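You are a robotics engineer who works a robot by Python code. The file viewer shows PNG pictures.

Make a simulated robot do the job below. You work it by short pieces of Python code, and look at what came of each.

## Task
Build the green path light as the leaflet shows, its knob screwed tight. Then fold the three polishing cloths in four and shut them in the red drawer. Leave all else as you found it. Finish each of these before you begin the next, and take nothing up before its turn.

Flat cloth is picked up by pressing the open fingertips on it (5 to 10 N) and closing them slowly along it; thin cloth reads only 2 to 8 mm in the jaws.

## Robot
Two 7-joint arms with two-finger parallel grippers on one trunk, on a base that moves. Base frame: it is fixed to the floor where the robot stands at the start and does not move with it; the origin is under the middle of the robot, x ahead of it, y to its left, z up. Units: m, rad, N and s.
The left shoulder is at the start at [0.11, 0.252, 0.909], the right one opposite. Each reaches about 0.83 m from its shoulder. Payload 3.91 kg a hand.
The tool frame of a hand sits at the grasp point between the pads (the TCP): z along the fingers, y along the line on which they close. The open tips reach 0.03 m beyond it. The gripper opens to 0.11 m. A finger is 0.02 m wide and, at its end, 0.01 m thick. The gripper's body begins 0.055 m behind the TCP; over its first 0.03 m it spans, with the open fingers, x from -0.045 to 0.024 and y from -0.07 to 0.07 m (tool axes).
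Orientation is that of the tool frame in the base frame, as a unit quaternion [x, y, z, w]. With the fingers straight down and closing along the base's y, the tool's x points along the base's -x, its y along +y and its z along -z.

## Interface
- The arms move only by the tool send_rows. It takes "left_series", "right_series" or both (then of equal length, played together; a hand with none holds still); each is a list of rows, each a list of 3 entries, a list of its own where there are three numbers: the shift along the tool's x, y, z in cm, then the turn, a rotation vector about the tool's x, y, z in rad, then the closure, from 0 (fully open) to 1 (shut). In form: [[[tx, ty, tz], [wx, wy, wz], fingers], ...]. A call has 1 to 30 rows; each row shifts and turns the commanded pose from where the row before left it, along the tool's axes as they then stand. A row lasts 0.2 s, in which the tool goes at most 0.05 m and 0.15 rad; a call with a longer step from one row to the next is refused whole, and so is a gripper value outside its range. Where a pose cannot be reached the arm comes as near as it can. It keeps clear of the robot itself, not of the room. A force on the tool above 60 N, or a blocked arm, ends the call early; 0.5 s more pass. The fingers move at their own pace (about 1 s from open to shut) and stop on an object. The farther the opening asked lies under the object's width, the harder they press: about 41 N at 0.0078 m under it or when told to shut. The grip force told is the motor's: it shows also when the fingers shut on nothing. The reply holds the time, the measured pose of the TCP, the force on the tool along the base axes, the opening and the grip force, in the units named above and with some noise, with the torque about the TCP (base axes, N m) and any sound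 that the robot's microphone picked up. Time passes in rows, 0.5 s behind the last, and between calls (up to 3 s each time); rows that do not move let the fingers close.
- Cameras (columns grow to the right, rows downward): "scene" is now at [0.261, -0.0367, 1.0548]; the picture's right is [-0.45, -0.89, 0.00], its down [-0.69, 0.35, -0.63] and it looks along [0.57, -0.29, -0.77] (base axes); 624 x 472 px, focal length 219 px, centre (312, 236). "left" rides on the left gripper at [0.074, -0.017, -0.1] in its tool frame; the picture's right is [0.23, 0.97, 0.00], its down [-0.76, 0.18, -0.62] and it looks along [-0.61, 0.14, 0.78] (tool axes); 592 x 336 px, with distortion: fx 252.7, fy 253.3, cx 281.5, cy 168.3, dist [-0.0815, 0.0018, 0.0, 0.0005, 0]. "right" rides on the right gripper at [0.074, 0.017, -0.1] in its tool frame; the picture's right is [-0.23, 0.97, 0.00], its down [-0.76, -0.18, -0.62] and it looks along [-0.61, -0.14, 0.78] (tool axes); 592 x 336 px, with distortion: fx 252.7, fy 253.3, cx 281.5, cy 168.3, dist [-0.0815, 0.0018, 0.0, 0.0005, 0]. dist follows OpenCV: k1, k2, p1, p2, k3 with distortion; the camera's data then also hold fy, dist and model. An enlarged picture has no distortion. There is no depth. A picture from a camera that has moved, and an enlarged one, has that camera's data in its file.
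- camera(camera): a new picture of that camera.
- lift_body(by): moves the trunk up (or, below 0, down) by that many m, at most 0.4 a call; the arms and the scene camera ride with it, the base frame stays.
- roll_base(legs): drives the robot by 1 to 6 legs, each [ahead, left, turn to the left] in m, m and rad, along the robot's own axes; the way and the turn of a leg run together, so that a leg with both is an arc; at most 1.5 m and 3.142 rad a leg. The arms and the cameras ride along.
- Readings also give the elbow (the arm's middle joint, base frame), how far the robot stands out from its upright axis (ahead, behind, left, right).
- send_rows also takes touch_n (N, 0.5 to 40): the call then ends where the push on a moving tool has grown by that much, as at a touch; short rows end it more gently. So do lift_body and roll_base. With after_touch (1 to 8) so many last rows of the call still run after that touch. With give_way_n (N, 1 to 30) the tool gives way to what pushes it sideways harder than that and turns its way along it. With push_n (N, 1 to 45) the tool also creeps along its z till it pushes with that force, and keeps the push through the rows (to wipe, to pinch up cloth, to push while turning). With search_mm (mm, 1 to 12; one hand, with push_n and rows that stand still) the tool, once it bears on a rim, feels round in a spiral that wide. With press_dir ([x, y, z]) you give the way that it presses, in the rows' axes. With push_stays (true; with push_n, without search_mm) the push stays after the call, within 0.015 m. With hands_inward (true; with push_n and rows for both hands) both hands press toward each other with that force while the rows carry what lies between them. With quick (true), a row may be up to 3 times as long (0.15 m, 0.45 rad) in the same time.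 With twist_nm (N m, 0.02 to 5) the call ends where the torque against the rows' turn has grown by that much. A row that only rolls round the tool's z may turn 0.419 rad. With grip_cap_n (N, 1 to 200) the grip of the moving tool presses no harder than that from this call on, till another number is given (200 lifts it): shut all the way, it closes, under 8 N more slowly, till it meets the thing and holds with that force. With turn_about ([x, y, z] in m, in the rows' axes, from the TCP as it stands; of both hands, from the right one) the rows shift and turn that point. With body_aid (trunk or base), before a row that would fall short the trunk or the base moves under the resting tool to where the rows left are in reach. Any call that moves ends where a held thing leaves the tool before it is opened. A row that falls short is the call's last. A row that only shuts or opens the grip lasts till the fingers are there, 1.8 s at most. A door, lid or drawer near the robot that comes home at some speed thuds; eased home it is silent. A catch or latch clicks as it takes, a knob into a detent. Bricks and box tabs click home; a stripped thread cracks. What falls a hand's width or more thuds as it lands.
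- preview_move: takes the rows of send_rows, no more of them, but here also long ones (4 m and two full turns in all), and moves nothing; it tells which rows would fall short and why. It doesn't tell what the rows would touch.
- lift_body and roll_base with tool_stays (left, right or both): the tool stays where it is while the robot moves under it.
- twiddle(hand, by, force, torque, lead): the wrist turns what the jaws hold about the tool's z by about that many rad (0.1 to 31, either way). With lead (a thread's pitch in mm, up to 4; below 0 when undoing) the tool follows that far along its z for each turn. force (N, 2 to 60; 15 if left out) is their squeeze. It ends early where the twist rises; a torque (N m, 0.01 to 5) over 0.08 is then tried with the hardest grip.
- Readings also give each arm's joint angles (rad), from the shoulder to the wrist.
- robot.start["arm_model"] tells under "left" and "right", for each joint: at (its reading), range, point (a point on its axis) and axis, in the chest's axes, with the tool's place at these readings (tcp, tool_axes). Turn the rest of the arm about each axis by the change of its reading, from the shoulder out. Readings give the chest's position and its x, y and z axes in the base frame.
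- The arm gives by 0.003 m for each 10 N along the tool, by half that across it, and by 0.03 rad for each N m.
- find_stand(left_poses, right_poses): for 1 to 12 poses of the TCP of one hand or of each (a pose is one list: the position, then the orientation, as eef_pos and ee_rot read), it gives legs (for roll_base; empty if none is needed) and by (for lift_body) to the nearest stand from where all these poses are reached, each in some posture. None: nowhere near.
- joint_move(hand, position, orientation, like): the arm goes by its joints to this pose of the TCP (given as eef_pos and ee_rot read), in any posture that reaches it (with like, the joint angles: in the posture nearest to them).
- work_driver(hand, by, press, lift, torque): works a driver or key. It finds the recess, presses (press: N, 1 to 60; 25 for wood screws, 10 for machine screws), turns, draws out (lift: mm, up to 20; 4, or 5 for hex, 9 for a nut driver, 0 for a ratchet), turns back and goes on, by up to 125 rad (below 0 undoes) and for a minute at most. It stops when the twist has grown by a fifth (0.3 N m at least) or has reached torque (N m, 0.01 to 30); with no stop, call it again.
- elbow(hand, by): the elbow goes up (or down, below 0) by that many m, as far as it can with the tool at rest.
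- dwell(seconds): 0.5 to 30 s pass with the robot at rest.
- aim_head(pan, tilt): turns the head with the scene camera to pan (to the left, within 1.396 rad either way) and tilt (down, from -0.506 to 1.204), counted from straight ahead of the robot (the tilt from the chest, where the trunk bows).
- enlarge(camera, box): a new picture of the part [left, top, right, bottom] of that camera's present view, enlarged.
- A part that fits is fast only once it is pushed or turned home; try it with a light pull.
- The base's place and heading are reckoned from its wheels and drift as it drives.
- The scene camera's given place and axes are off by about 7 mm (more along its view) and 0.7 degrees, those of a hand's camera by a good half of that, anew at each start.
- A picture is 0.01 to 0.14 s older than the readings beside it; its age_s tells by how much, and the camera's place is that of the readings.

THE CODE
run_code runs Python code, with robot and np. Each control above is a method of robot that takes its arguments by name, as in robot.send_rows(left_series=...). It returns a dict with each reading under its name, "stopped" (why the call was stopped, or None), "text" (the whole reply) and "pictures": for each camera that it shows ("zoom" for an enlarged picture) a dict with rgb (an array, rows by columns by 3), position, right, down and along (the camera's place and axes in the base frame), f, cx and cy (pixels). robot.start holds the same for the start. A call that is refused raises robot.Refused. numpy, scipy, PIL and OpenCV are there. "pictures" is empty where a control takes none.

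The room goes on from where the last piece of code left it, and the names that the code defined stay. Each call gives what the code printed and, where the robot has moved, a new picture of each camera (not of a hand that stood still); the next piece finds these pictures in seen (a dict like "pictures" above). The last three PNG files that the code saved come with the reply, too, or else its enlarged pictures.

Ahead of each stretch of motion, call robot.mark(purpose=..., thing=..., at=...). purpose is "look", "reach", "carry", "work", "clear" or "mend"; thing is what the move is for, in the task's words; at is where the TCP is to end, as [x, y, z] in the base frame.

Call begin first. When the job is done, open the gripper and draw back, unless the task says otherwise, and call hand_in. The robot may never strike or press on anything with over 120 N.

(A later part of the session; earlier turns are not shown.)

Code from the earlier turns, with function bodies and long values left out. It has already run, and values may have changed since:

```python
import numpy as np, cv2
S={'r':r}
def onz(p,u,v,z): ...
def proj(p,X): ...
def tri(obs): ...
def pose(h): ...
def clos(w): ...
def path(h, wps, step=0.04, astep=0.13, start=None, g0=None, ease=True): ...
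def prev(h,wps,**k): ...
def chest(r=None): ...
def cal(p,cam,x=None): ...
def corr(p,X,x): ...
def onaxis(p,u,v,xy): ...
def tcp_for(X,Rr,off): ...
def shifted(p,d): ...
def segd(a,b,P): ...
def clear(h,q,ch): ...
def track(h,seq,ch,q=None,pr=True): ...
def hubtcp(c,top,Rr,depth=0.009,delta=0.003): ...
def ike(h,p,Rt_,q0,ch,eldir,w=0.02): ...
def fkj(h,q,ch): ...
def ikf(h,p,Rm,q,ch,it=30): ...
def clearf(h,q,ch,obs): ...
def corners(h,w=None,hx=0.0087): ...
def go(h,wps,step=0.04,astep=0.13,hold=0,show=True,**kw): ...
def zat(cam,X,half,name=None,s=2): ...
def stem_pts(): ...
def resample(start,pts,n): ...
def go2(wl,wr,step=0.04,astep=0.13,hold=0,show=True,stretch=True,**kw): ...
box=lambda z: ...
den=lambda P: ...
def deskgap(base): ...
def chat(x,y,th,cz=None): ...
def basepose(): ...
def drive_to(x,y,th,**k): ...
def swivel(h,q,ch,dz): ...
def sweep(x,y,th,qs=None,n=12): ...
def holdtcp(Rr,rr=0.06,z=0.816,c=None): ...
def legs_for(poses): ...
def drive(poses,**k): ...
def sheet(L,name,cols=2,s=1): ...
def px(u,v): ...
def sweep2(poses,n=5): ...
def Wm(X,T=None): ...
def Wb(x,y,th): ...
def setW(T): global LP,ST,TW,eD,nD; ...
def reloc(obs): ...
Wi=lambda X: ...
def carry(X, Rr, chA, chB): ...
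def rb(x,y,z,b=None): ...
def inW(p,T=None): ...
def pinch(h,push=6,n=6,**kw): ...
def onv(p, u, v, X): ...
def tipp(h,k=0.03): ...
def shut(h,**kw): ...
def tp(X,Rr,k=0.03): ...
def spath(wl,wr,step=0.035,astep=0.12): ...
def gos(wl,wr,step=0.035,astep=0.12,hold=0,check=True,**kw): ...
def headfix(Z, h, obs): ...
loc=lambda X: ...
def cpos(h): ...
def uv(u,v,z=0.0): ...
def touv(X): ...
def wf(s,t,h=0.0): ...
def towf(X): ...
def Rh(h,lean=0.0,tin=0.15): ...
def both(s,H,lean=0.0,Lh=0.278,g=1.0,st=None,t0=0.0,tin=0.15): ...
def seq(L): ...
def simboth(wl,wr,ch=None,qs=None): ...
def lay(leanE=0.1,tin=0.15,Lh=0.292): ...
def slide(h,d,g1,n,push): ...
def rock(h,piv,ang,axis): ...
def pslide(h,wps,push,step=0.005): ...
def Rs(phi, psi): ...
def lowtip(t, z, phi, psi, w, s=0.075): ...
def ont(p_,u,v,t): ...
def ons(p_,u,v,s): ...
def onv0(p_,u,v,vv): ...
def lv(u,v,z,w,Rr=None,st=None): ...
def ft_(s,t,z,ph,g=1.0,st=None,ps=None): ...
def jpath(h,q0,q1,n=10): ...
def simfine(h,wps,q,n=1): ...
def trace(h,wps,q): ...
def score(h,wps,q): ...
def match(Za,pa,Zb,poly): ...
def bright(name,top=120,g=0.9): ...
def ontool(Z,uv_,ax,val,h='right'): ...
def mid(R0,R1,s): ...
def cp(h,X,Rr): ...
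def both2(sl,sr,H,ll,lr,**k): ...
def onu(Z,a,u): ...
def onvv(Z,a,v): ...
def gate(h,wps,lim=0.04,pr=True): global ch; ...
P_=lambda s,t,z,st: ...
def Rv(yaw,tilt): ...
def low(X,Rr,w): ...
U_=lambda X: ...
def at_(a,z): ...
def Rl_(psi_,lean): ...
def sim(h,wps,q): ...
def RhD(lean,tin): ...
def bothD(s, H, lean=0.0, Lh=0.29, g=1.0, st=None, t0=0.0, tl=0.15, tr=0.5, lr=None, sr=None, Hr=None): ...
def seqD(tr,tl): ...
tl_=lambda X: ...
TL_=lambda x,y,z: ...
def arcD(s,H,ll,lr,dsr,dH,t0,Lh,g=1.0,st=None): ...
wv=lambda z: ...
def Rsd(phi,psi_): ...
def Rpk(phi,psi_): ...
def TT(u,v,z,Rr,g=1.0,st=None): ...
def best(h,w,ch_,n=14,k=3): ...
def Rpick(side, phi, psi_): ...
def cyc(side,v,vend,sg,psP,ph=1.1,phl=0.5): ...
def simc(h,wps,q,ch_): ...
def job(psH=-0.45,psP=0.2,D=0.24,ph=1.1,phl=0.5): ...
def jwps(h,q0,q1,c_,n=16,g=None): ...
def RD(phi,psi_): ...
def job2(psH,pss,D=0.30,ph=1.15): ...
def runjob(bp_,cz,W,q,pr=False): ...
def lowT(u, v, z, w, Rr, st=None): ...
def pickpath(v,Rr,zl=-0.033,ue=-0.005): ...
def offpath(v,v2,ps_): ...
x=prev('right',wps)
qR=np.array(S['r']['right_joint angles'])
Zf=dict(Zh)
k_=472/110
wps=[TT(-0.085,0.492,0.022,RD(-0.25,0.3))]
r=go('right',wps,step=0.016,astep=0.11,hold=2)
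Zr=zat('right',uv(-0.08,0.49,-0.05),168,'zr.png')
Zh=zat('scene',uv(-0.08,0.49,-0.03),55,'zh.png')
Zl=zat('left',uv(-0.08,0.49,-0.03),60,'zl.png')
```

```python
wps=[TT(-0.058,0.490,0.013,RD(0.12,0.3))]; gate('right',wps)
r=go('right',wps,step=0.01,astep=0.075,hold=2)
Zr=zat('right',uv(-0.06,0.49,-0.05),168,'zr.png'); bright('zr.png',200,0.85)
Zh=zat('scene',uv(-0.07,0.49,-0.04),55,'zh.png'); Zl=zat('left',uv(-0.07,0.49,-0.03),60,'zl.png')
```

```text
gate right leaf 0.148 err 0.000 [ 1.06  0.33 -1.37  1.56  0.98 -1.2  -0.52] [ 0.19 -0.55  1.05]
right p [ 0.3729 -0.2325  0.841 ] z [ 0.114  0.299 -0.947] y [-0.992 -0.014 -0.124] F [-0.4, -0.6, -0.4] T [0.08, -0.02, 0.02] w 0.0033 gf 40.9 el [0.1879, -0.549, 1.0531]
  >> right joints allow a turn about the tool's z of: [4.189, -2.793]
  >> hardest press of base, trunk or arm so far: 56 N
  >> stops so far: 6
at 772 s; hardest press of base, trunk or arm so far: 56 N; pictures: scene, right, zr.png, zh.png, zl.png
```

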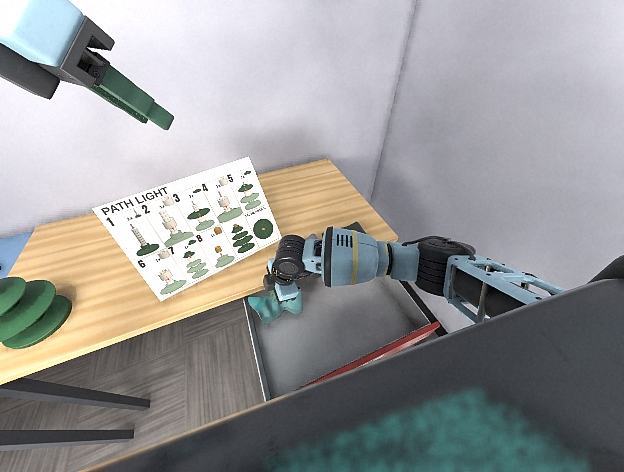

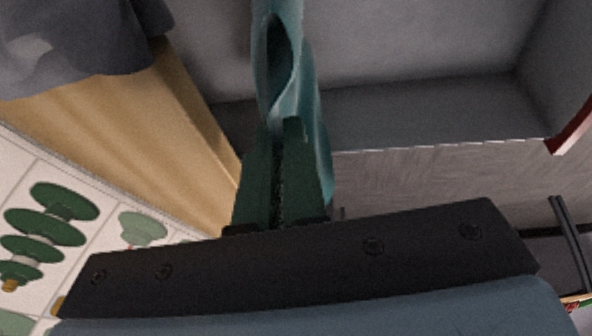

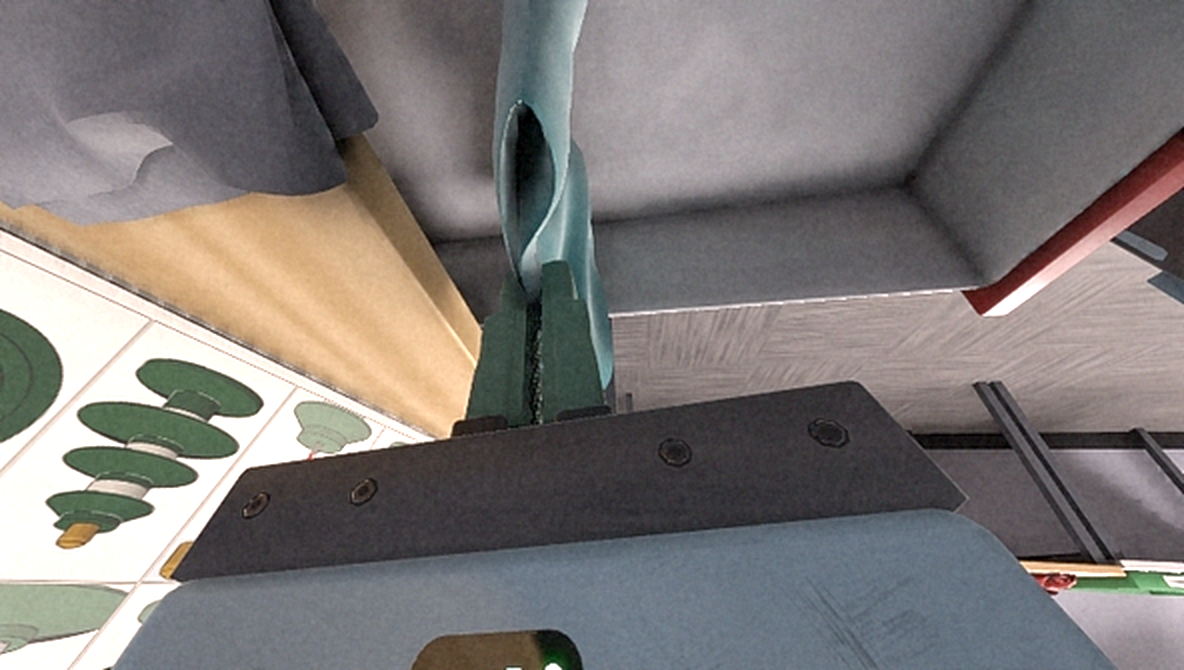

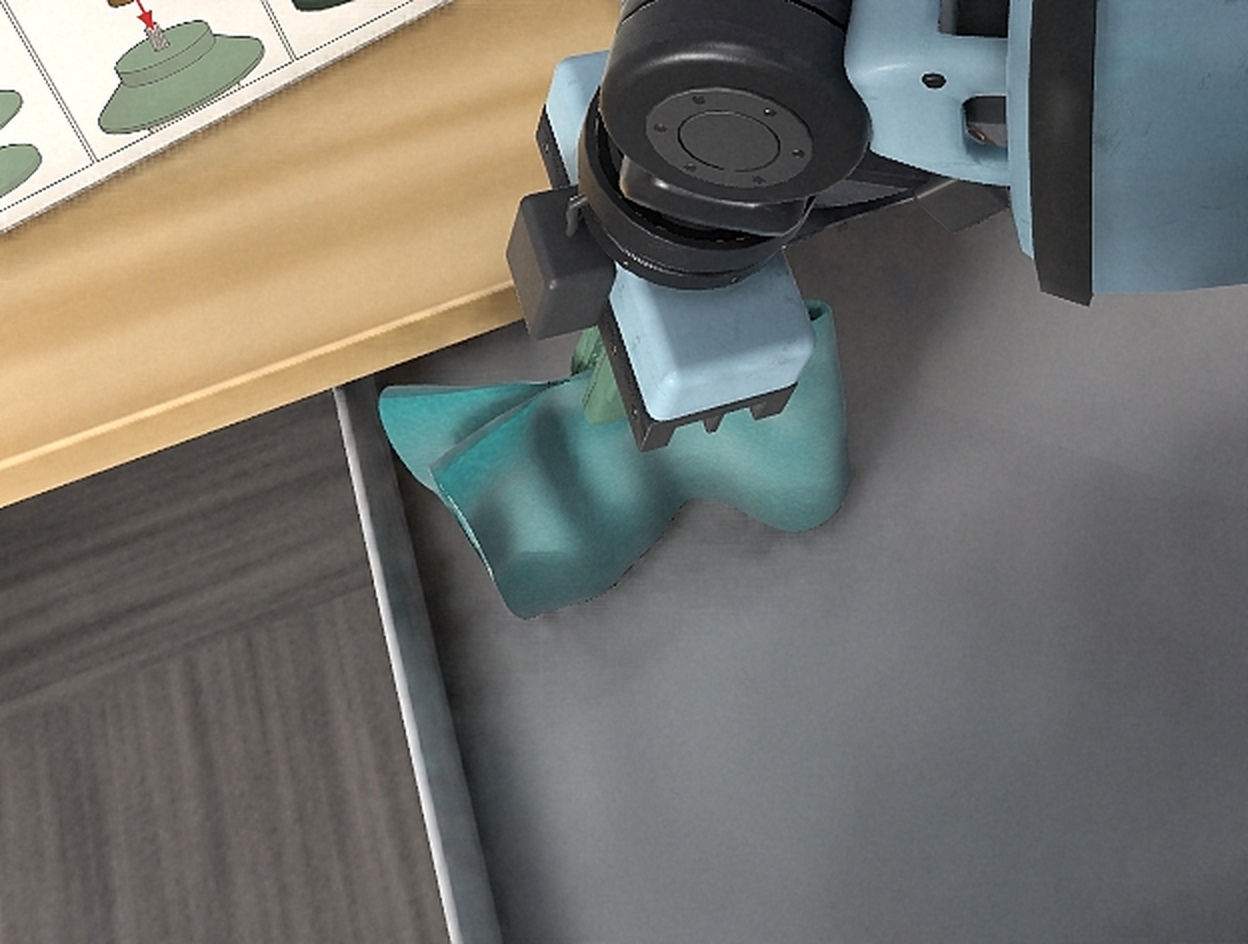

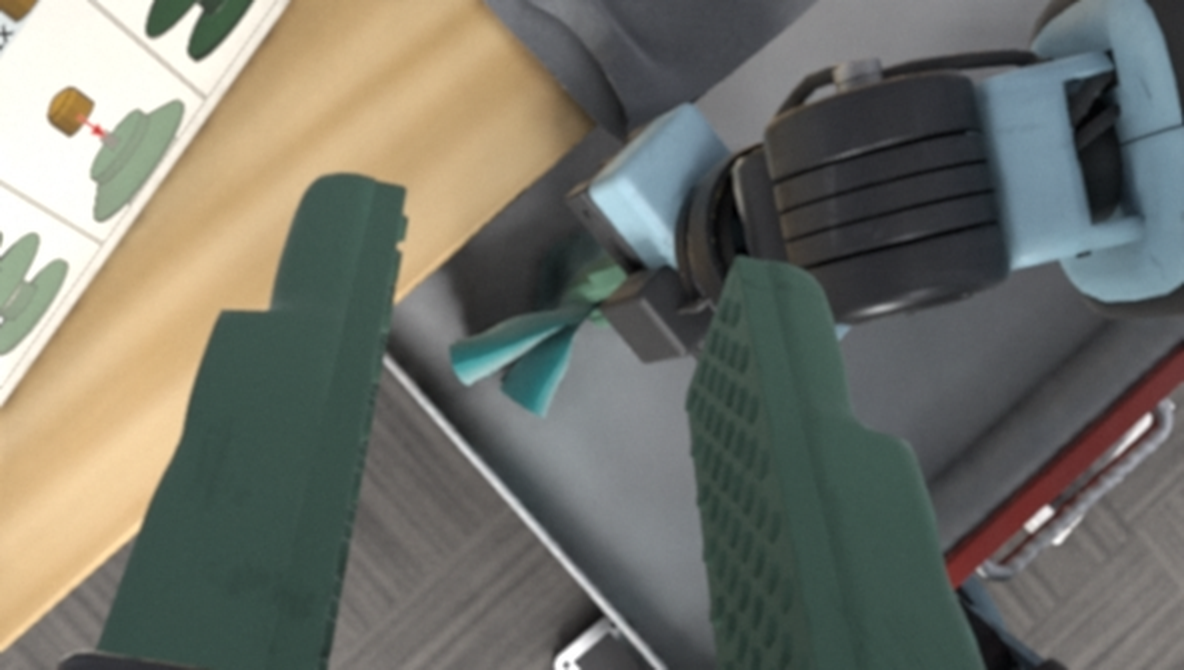

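```python
a,b=onvv(Zr,(905,182),0.58),onvv(Zr,(985,287),0.58); print(a,b)
m=tri([(Zr,*px(985,287)),(globals()['Zr'],*px(985,287))]) if 0 else None
def handpts(p,Rr):
    P=[[x,y,z] for x in (-0.024,0.024) for y in (-0.07,0.07) for z in (-0.055,-0.075)]+[[x,y,z] for x in (-0.03,0.03) for y in (-0.066,0.066) for z in (-0.075,-0.112)]+[[-0.058,y,z] for y in (-0.022,0.022) for z in (-0.06,-0.115)]+[[0.083+dx,0.019+dy,-0.112+dz] for dx in (-0.025,0.025) for dy in (-0.025,0.025) for dz in (-0.025,0.025)]
    return np.array([touv(x) for x in p+Rr.apply(np.array(P))])
def dclear(wps):
    c=[]
    for p,Rr,g in path('right',wps,step=0.01,astep=0.05):
        P=handpts(p,Rr); up=P[:,2]+0.030
        front=np.maximum(P[:,0]+0.278,up).min(); side=np.maximum(np.minimum(P[:,1]-0.092,0.58-P[:,1]),up).min(); desk=np.maximum(-0.03-P[:,0],P[:,2]-0.015).min()
        c.append((front,side,desk,P[:,2].min()+0.126))
    c=np.array(c).min(0); print('hand clear of front/side/desk/floor',c.round(3)); return c
def laypath(v,ps_,u1=-0.186): return [TT(-0.052,v,0.004,RD(0.02,ps_),st=0.006),TT(-0.08,v,-0.010,RD(-0.03,ps_)),TT(-0.12,v,-0.034,RD(-0.04,ps_)),TT(u1+0.031,v,-0.064,RD(-0.02,ps_)),TT(u1+0.011,v,-0.092,RD(0.04,ps_)),TT(u1,v,-0.109,RD(0.11,ps_))]
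wps=laypath(0.491,0.3); gate('right',wps); assert dclear(wps).min()>0.008
r=go('right',wps,step=0.013,hold=2)
Zr=zat('right',uv(-0.13,0.49,-0.12),168,'zr.png'); bright('zr.png',200,0.85)
Zh=zat('scene',uv(-0.12,0.49,-0.11),55,'zh.png'); Zl=zat('left',uv(-0.12,0.49,-0.11),60,'zl.png')
```

```text
[-0.2775  0.58   -0.1255] [-0.276   0.58   -0.0342]
gate right leaf 0.143 err 0.000 [ 0.77  0.39 -1.51  1.64  0.65 -1.03 -0.36] [ 0.12 -0.56  0.99]
hand clear of front/side/desk/floor [0.012 0.06  0.022 0.083]
right p [ 0.2453 -0.2334  0.7196] z [ 0.103  0.299 -0.949] y [-0.994 -0.016 -0.112] F [-0.1, -0.5, 0.4] T [0.04, -0.02, 0.02] w 0.0033 gf 40.9 el [0.1158, -0.5631, 0.9929]
  >> right joints allow a turn about the tool's z of: [3.142, -3.665]
  >> hardest press of base, trunk or arm so far: 56 N
  >> stops so far: 6
at 776 s; hardest press of base, trunk or arm so far: 56 N; pictures: scene, right, zr.png, zh.png, zl.png
```

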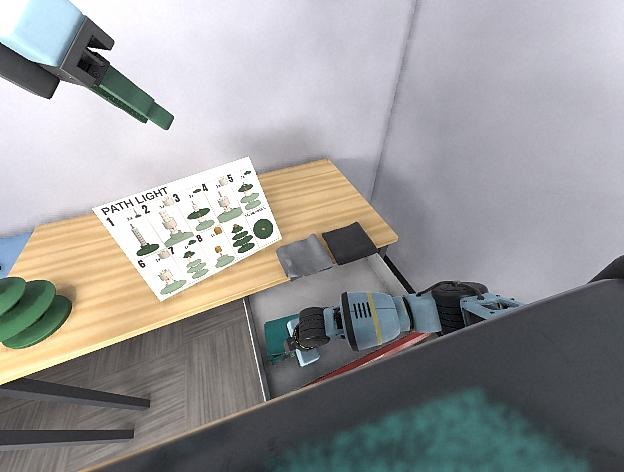

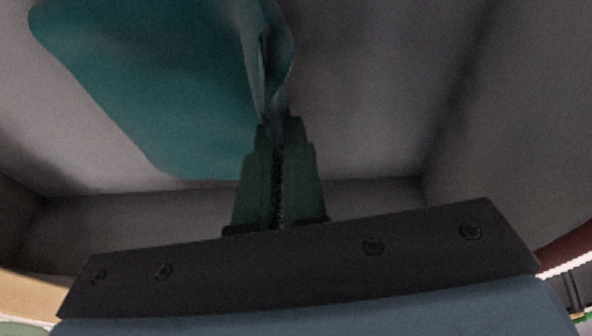

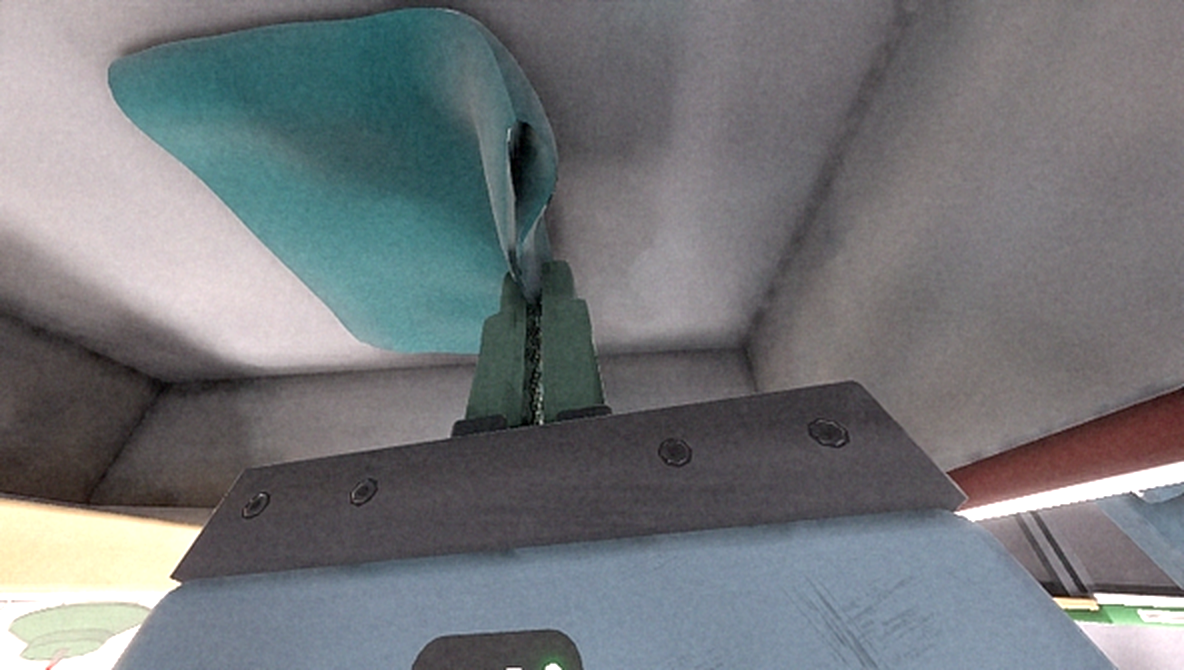

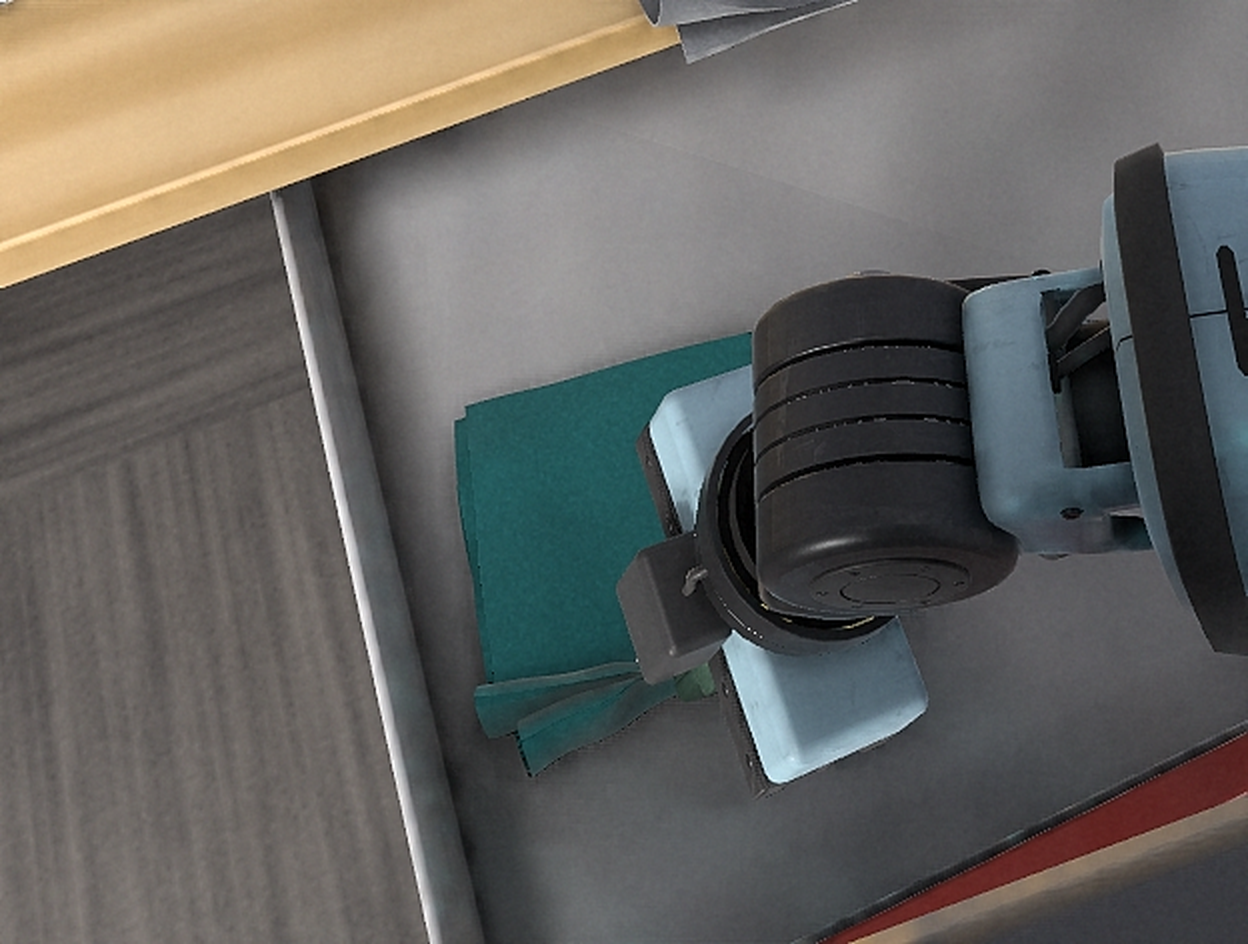

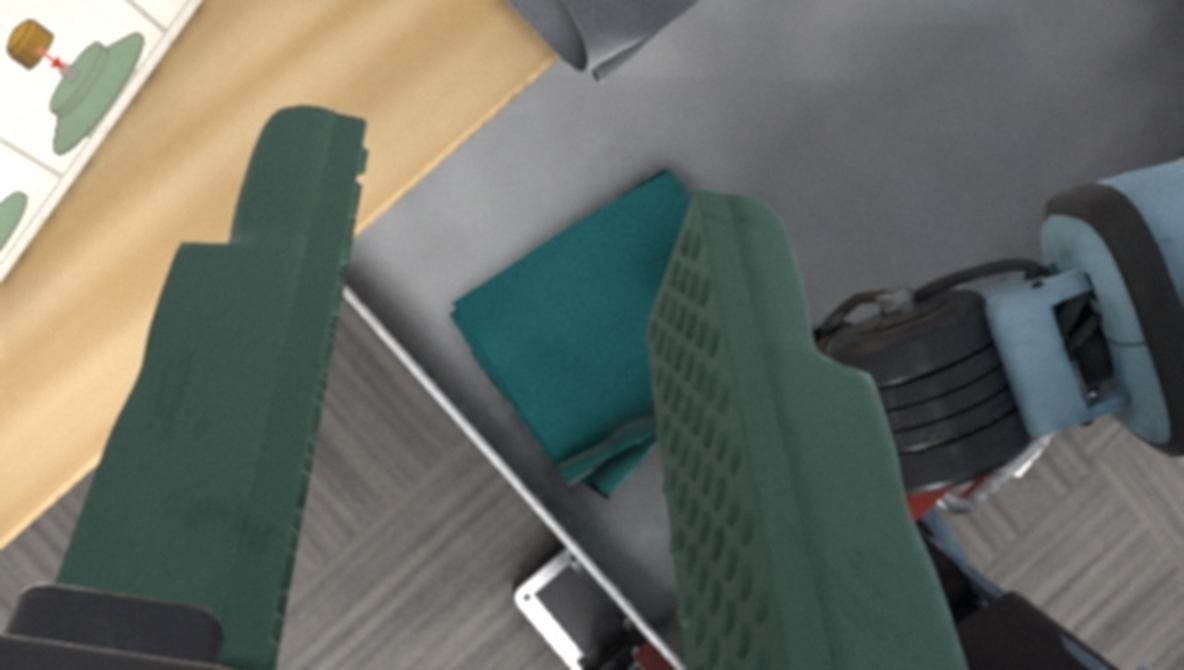

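```python
Zf=dict(Zh); k_=472/110; Zf['cx']=Zh['cx']+1.0*k_; Zf['cy']=Zh['cy']+1.0*k_
print('far L',U_(onz(Zf,*px(455,420),0.677)),'near L',U_(onz(Zf,*px(487,700),0.679)),'far edge',U_(onz(Zf,*px(750,332),0.68)),'right cam far R',U_(onz(Zr,*px(112,70),0.68)),'near R',U_(onz(Zr,*px(420,8),0.68)),'far L',U_(onz(Zr,*px(362,342),0.68)))
def relpath(v,ps_,u1=-0.186): return [TT(u1-0.004,v,-0.108,RD(0.11,ps_),g=clos(0.022),st=0.002),TT(u1-0.005,v,-0.104,RD(0.10,ps_),g=clos(0.07),st=0.0011)]
wps=relpath(0.491,0.3); assert dclear(wps).min()>0.005
robot.mark(purpose='clear',thing='folded teal polishing cloth',at=[float(x) for x in tp(uv(-0.19,0.491,-0.06),RD(0.1,0.3))])
r=go('right',wps,hold=2)
Zr=zat('right',uv(-0.15,0.49,-0.12),168,'zr.png'); bright('zr.png',200,0.85)
Zh=zat('scene',uv(-0.14,0.49,-0.11),45,'zh.png'); bright('zh.png',180,0.9)
```

```text
far L [-0.0647  0.5475 -0.123 ] near L [-0.1654  0.561  -0.121 ] far edge [-0.0778  0.4303 -0.12  ] right cam far R [-0.088   0.4006 -0.12  ] near R [-0.174   0.4059 -0.12  ] far L [-0.0702  0.5329 -0.12  ]
hand clear of front/side/desk/floor [0.008 0.06  0.096 0.083]
right p [ 0.2408 -0.2339  0.7248] z [ 0.09   0.295 -0.951] y [-0.995 -0.021 -0.1  ] F [-0.1, -0.6, 0.2] T [0.08, -0.05, 0.02] w 0.0696 gf 0.1 el [0.1161, -0.5651, 0.9938]
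  >> right joints allow a turn about the tool's z of: [3.142, -3.665]
  >> hardest press of base, trunk or arm so far: 56 N
  >> stops so far: 6
at 778 s; hardest press of base, trunk or arm so far: 56 N; pictures: scene, right, zr.png, zh.png
```

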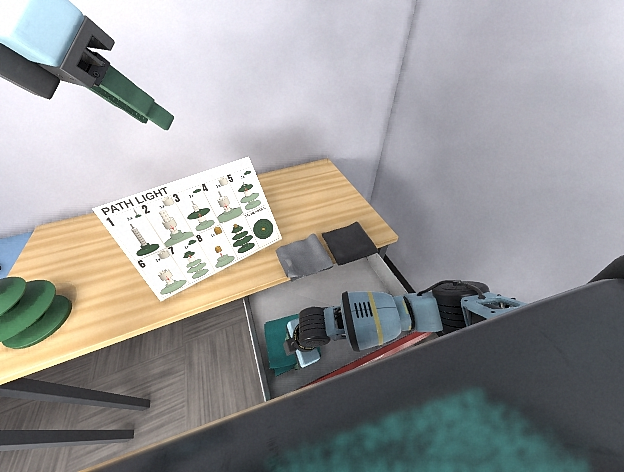

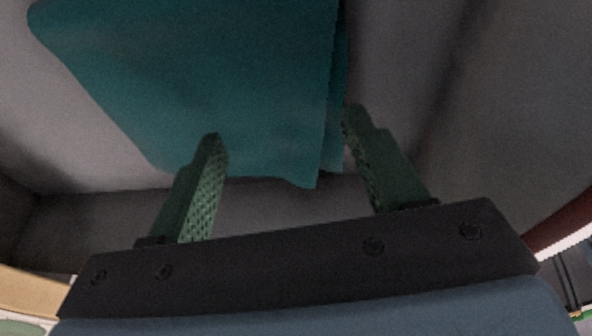

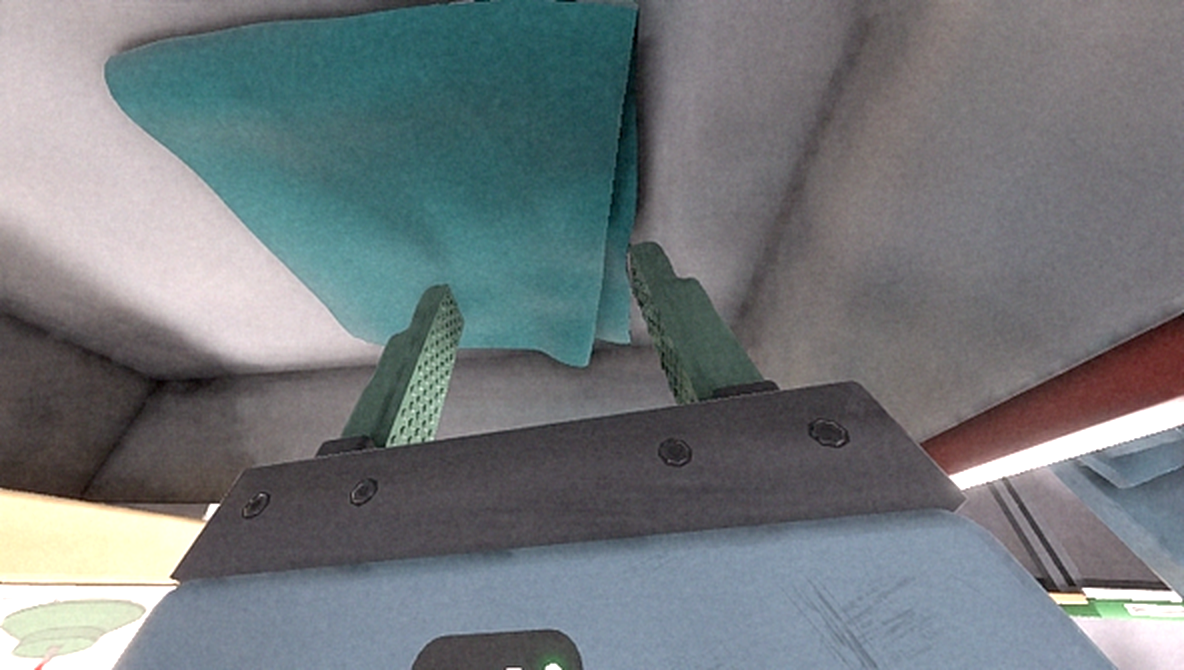

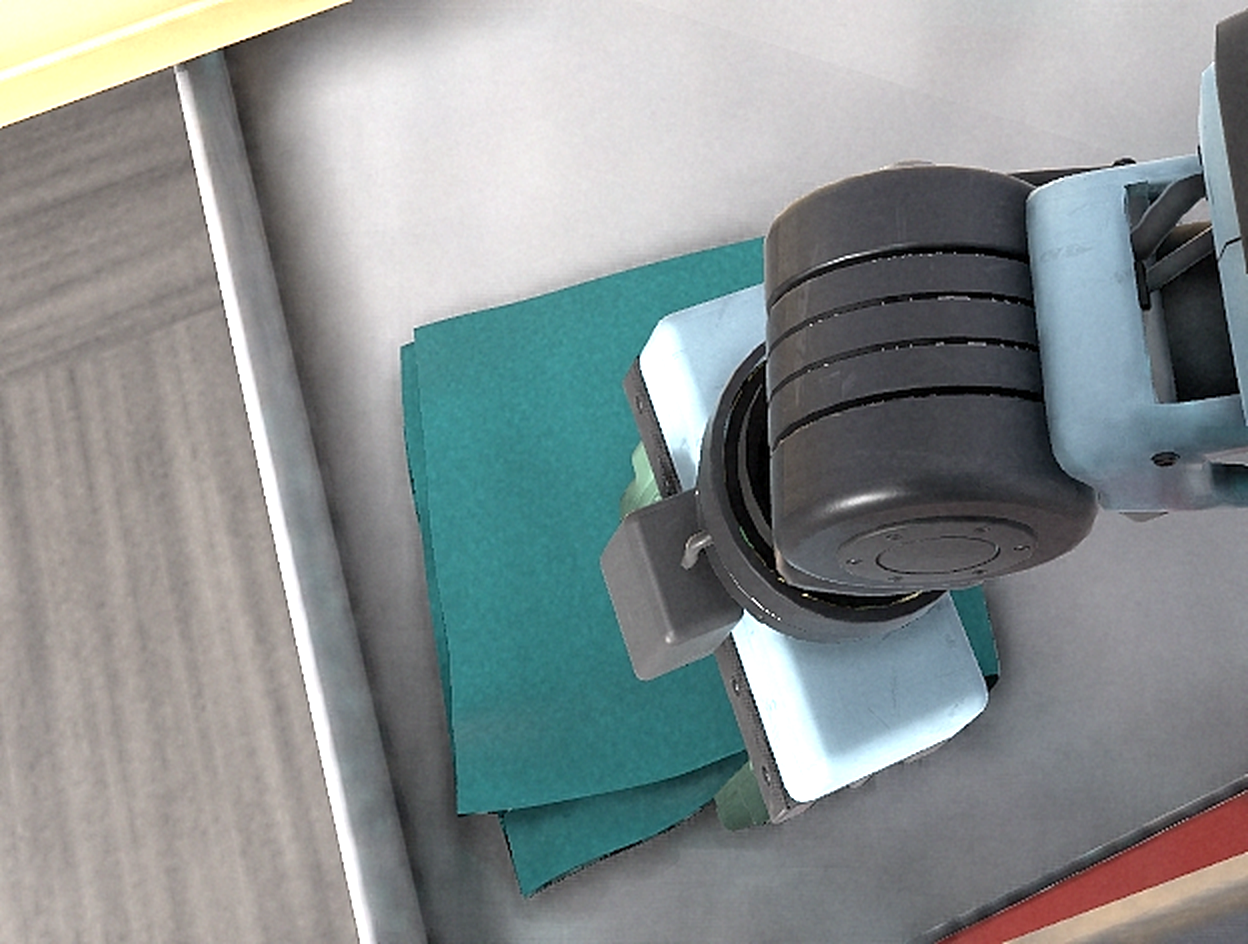

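```python
RK=RD(1.15,0.12)
wps=[TT(-0.186,0.488,-0.065,RD(0.12,0.3),g=clos(0.066),st=0.022),TT(-0.15,0.40,-0.005,RD(0.5,0.25),g=clos(0.06)),lowT(-0.085,0.177,-0.012,0.056,RK)]
q=gate('right',wps); assert dclear(wps).min()>0.005; x=prev('right',wps); assert 'every row' in x['text']
trace('right',pickpath(0.185,RK)+offpath(0.185,0.182,0.12)[:3]+laypath(0.182,0.12),q)
robot.mark(purpose='reach',thing='folded dark polishing cloth',at=[float(x) for x in tp(uv(-0.003,0.185,0.007),RK)])
r=go('right',wps,step=0.04,hold=1); print(np.round(r['right_joint angles'],2))
Zr=zat('right',uv(-0.025,0.185,0.0),150,'zr.png'); bright('zr.png',160,0.85)
Zh=zat('scene',uv(-0.02,0.185,0.0),36,'zh.png'); bright('zh.png',200,0.85)
Zt=zat('scene',uv(-0.14,0.48,-0.12),45,'zt.png'); bright('zt.png',200,0.9)
print(((proj(Zh,corners('right'))+0.25)*2).round(0).tolist())
```

```text
gate right leaf 0.249 err 0.000 [ 0.44  1.08 -1.17  1.85 -0.88 -0.58  0.42] [-0.02 -0.73  1.08]
hand clear of front/side/desk/floor [0.012 0.039 0.092 0.108]
every row is in reach
   [ 0.375 -0.546  0.809] e 0.000 mg 0.71 leaf 0.336 [ 0.5   0.99 -1.15  1.7  -0.88 -0.5   0.43] el [-0.   -0.72  1.06]
   [ 0.418 -0.531  0.807] e 0.000 mg 0.84 leaf 0.295 [ 0.6   0.9  -1.19  1.59 -0.78 -0.46  0.35] el [ 0.03 -0.7   1.05]
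   [ 0.416 -0.531  0.816] e 0.000 mg 0.88 leaf 0.297 [ 0.61  0.92 -1.2   1.63 -0.75 -0.48  0.33] el [ 0.03 -0.7   1.06]
   [ 0.412 -0.531  0.821] e 0.000 mg 0.85 leaf 0.301 [ 0.61  0.94 -1.2   1.66 -0.73 -0.49  0.32] el [ 0.02 -0.71  1.06]
   [ 0.392 -0.531  0.85 ] e 0.000 mg 0.67 leaf 0.313 [ 0.73  1.06 -1.31  1.84 -0.42 -0.56  0.13] el [ 0.02 -0.73  1.1 ]
   [ 0.361 -0.532  0.889] e 0.000 mg 0.46 leaf 0.334 [ 0.9   1.19 -1.43  2.05 -0.03 -0.65 -0.1 ] el [ 0.02 -0.75  1.14]
   [ 0.319 -0.534  0.9  ] e 0.000 mg 0.33 leaf 0.364 [ 0.97  1.29 -1.5   2.19  0.22 -0.72 -0.24] el [ 0.   -0.76  1.17]
   [ 0.387 -0.535  0.834] e 0.000 mg 0.35 leaf 0.258 [ 1.28  0.85 -1.6   1.49  1.38 -1.1  -1.02] el [ 0.14 -0.7   1.15]
   [ 0.361 -0.535  0.82 ] e 0.000 mg 0.90 leaf 0.261 [ 1.25  0.88 -1.61  1.53  1.39 -1.11 -1.  ] el [ 0.13 -0.7   1.14]
   [ 0.321 -0.536  0.796] e 0.000 mg 0.89 leaf 0.270 [ 1.19  0.93 -1.65  1.62  1.32 -1.05 -0.94] el [ 0.11 -0.71  1.14]
   [ 0.285 -0.536  0.766] e 0.000 mg 0.83 leaf 0.289 [ 1.12  0.97 -1.68  1.68  1.22 -0.95 -0.88] el [ 0.09 -0.72  1.13]
   [ 0.264 -0.537  0.738] e 0.000 mg 0.81 leaf 0.312 [ 1.04  0.99 -1.71  1.7   1.09 -0.84 -0.8 ] el [ 0.08 -0.72  1.12]
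   [ 0.251 -0.537  0.721] e 0.000 mg 0.79 leaf 0.329 [ 0.98  1.   -1.71  1.72  0.94 -0.75 -0.71] el [ 0.06 -0.72  1.11]
right p [ 0.3386 -0.5405  0.8255] z [ 0.901  0.139 -0.411] y [-0.414 -0.005 -0.91 ] F [0.0, -0.5, 0.0] T [0.02, -0.03, 0.08] w 0.0555 gf 0.1 el [-0.022, -0.7321, 1.083]
  >> right joints allow a turn about the tool's z of: [5.411, -3.84]
  >> hardest press of base, trunk or arm so far: 56 N
  >> stops so far: 6
[ 0.44  1.08 -1.17  1.85 -0.87 -0.58  0.43]
[[799.0, 496.0], [742.0, 523.0], [811.0, 683.0], [757.0, 710.0]]
at 781 s; hardest press of base, trunk or arm so far: 56 N; pictures: scene, right, zr.png, zh.png, zt.png
```

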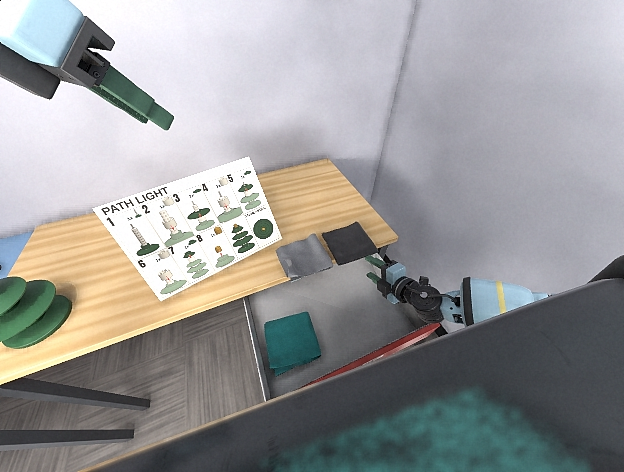

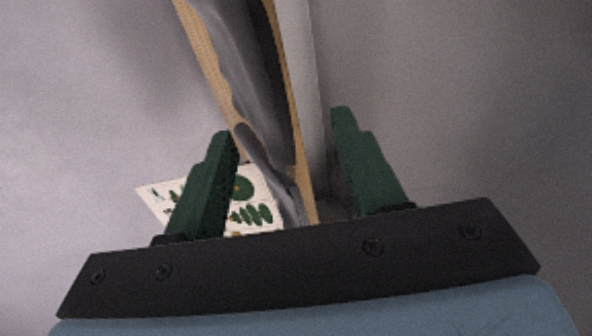

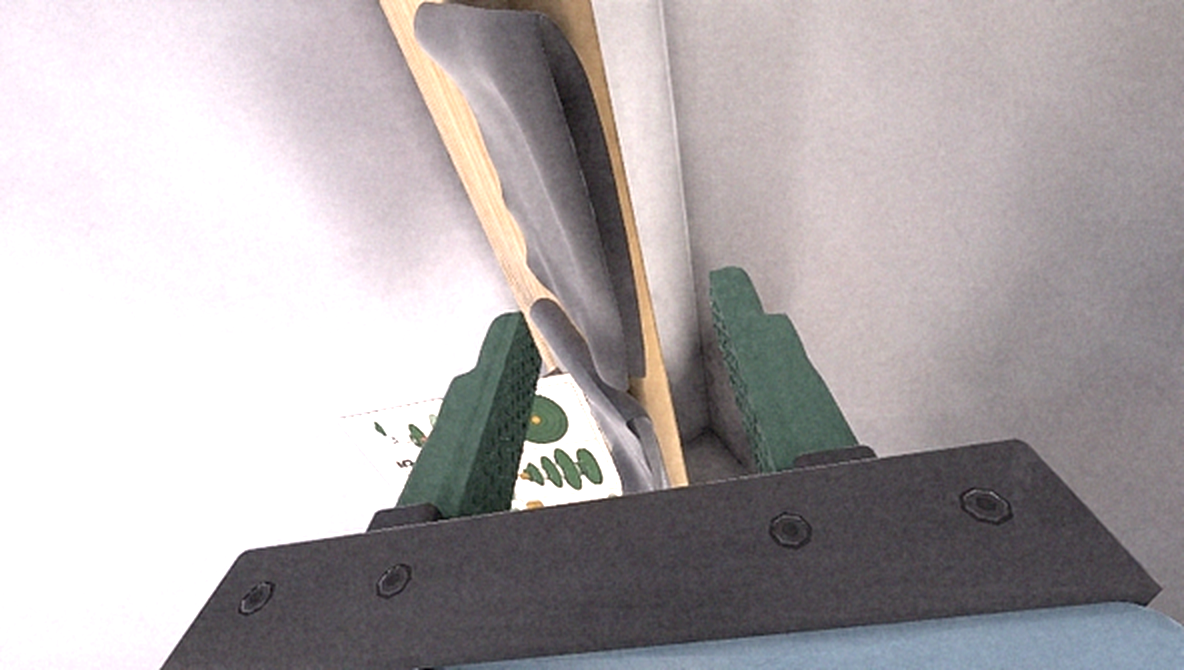

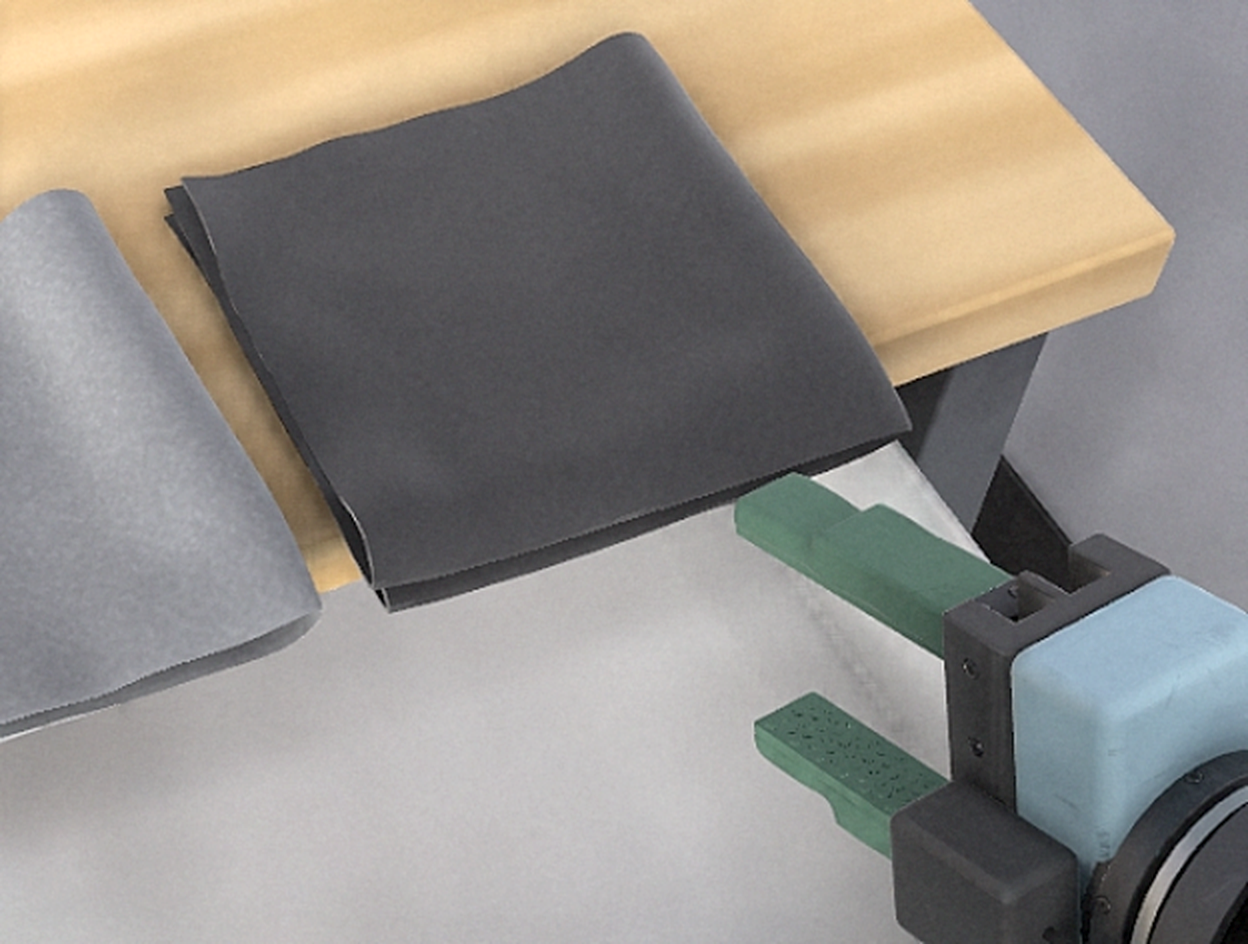

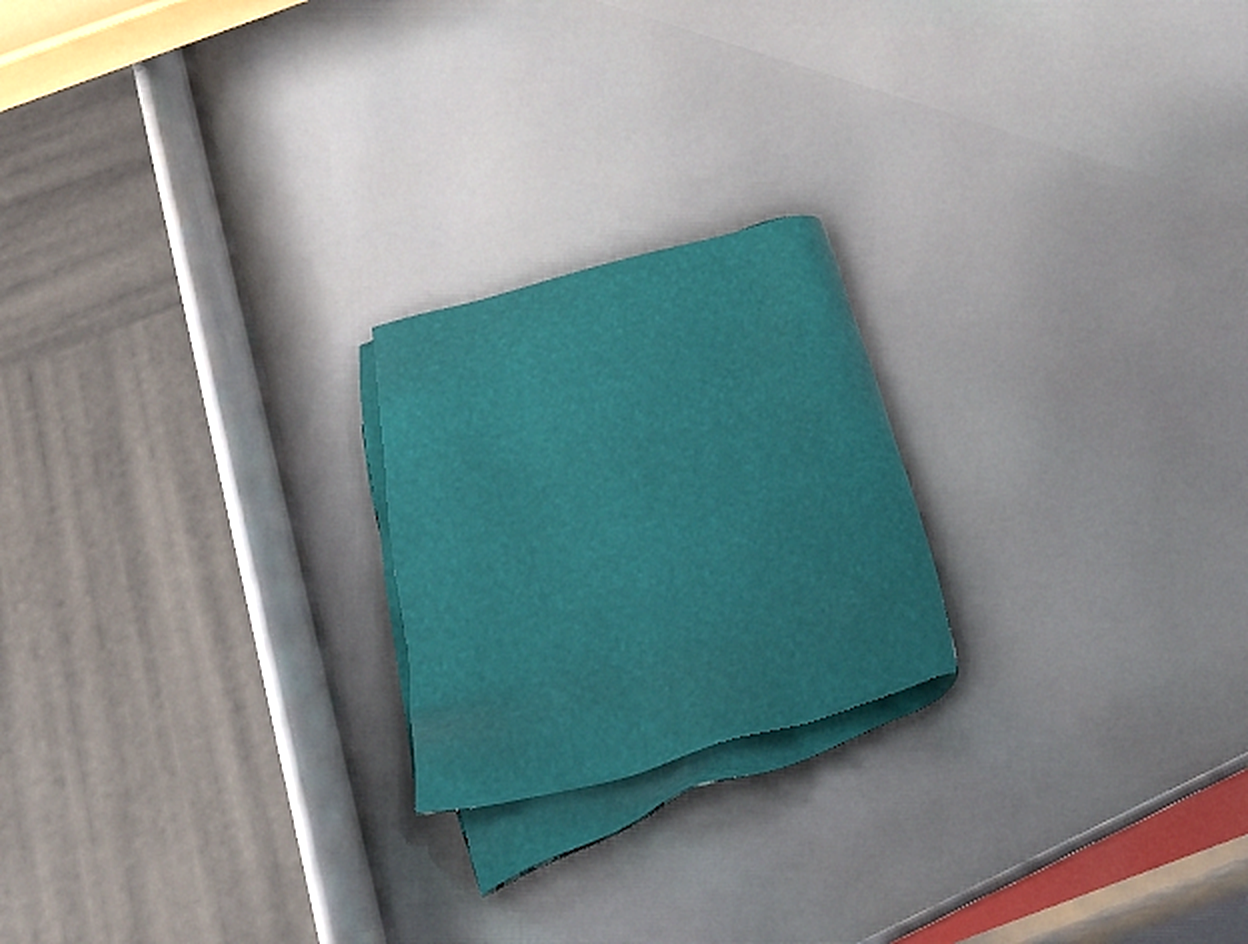

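```python
Zf=headfix(Zh,'right',{2:(813,692),3:(756,721)})
for nm,a,b in [('low L',(390,608),(640,377)),('up L',(374,588),(620,390)),('FR',(910,430),(540,14))]:
    X,e=tri([(Zf,*px(*a)),(Zr,*px(*b))]); print(nm,U_(X),e)
m=match(Zf,(650,532),Zr,[(560,30),(590,90),(612,170),(632,270),(645,370)]); print('lower mid',m[0],U_(m[1]),m[2])
m=match(Zf,(640,512),Zr,[(540,14),(560,110),(590,220),(612,320),(628,385)]); print('upper mid',m[0],U_(m[1]),m[2])
print('far corners',U_(onz(Zf,*px(165,215),0.802)),U_(onz(Zf,*px(645,40),0.81)),'wall',U_(onz(Zf,*px(897,442),0.757)),U_(onz(Zf,*px(985,555),0.757)), 'desk edge',onu(Zr,(620,150),0.002))
Zt_=dict(Zt); k_=472/90; Zt_['cx']=Zt['cx']+0.8*k_; Zt_['cy']=Zt['cy']+0.9*k_
print('teal',[U_(onz(Zt_,*px(*a),0.68))[:2].tolist() for a in [(360,346),(822,218),(958,675),(484,895),(416,811)]])
```

```text
offset [ 0. 10.]
low L [-0.0237  0.2564 -0.0027] [0.0022, 0.0022]
up L [-0.0221  0.2607  0.0082] [0.0031, 0.0031]
FR [-0.0308  0.1059 -0.    ] [0.0007, 0.0007]
lower mid 0.00017691836158767262 [-0.0273  0.1818 -0.0096] [627.1724 245.8621]
upper mid 2.5742367942068146e-05 [-0.0287  0.1878  0.0041] [602.1379 275.1724]
far corners [0.1151 0.2573 0.002 ] [0.1155 0.1027 0.01  ] wall [-0.0092  0.0856 -0.043 ] [-0.0514  0.0854 -0.043 ] desk edge [ 0.002   0.1581 -0.0266]
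teal [[-0.0672, 0.5465], [-0.0856, 0.3973], [-0.2254, 0.4112], [-0.2249, 0.552], [-0.1983, 0.5638]]
at 781 s; hardest press of base, trunk or arm so far: 56 N; pictures: none, as the robot has not moved
```

```python
wps=pickpath(0.183,RK,zl=-0.031); wps[0]=lowT(-0.05,0.179,-0.029,0.062,RK,st=0.02); gate('right',wps); assert dclear(wps)[[0,1,3]].min()>0.005
r=go('right',wps,hold=0)
assert not r['bad'] and np.linalg.norm(r['right_ft_force'])<3
Zr=zat('right',uv(-0.02,0.183,0.005),120,'zr0.png'); bright('zr0.png',160,0.85)
r=shut('right')
Zr=zat('right',uv(-0.02,0.183,0.005),120,'zr1.png'); bright('zr1.png',160,0.85)
Zh=zat('scene',uv(-0.0,0.185,0.0),36,'zh0.png'); bright('zh0.png',200,0.85)
```

```text
gate right leaf 0.297 err 0.000 [ 0.61  0.94 -1.2   1.65 -0.74 -0.49  0.32] [ 0.02 -0.71  1.06]
hand clear of front/side/desk/floor [0.061 0.029 0.043 0.093]
right p [ 0.4125 -0.533   0.8216] z [ 0.905  0.134 -0.404] y [-0.407 -0.004 -0.913] F [-0.3, -0.6, -0.3] T [0.02, -0.07, 0.07] w 0.0237 gf 0.0 el [0.0249, -0.707, 1.0611]
  >> right joints allow a turn about the tool's z of: [5.411, -4.014]
  >> hardest press of base, trunk or arm so far: 56 N
  >> stops so far: 6
right p [ 0.4124 -0.5331  0.8213] z [ 0.908  0.132 -0.398] y [-0.401 -0.006 -0.916] F [-0.3, -0.5, 0.0] T [0.02, -0.02, 0.08] w 0.0033 gf 41.2 el [0.0241, -0.7071, 1.0601]
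  >> right joints allow a turn about the tool's z of: [5.411, -4.014]
  >> hardest press of base, trunk or arm so far: 56 N
  >> stops so far: 6
at 784 s; hardest press of base, trunk or arm so far: 56 N; pictures: scene, right, zr0.png, zr1.png, zh0.png
```

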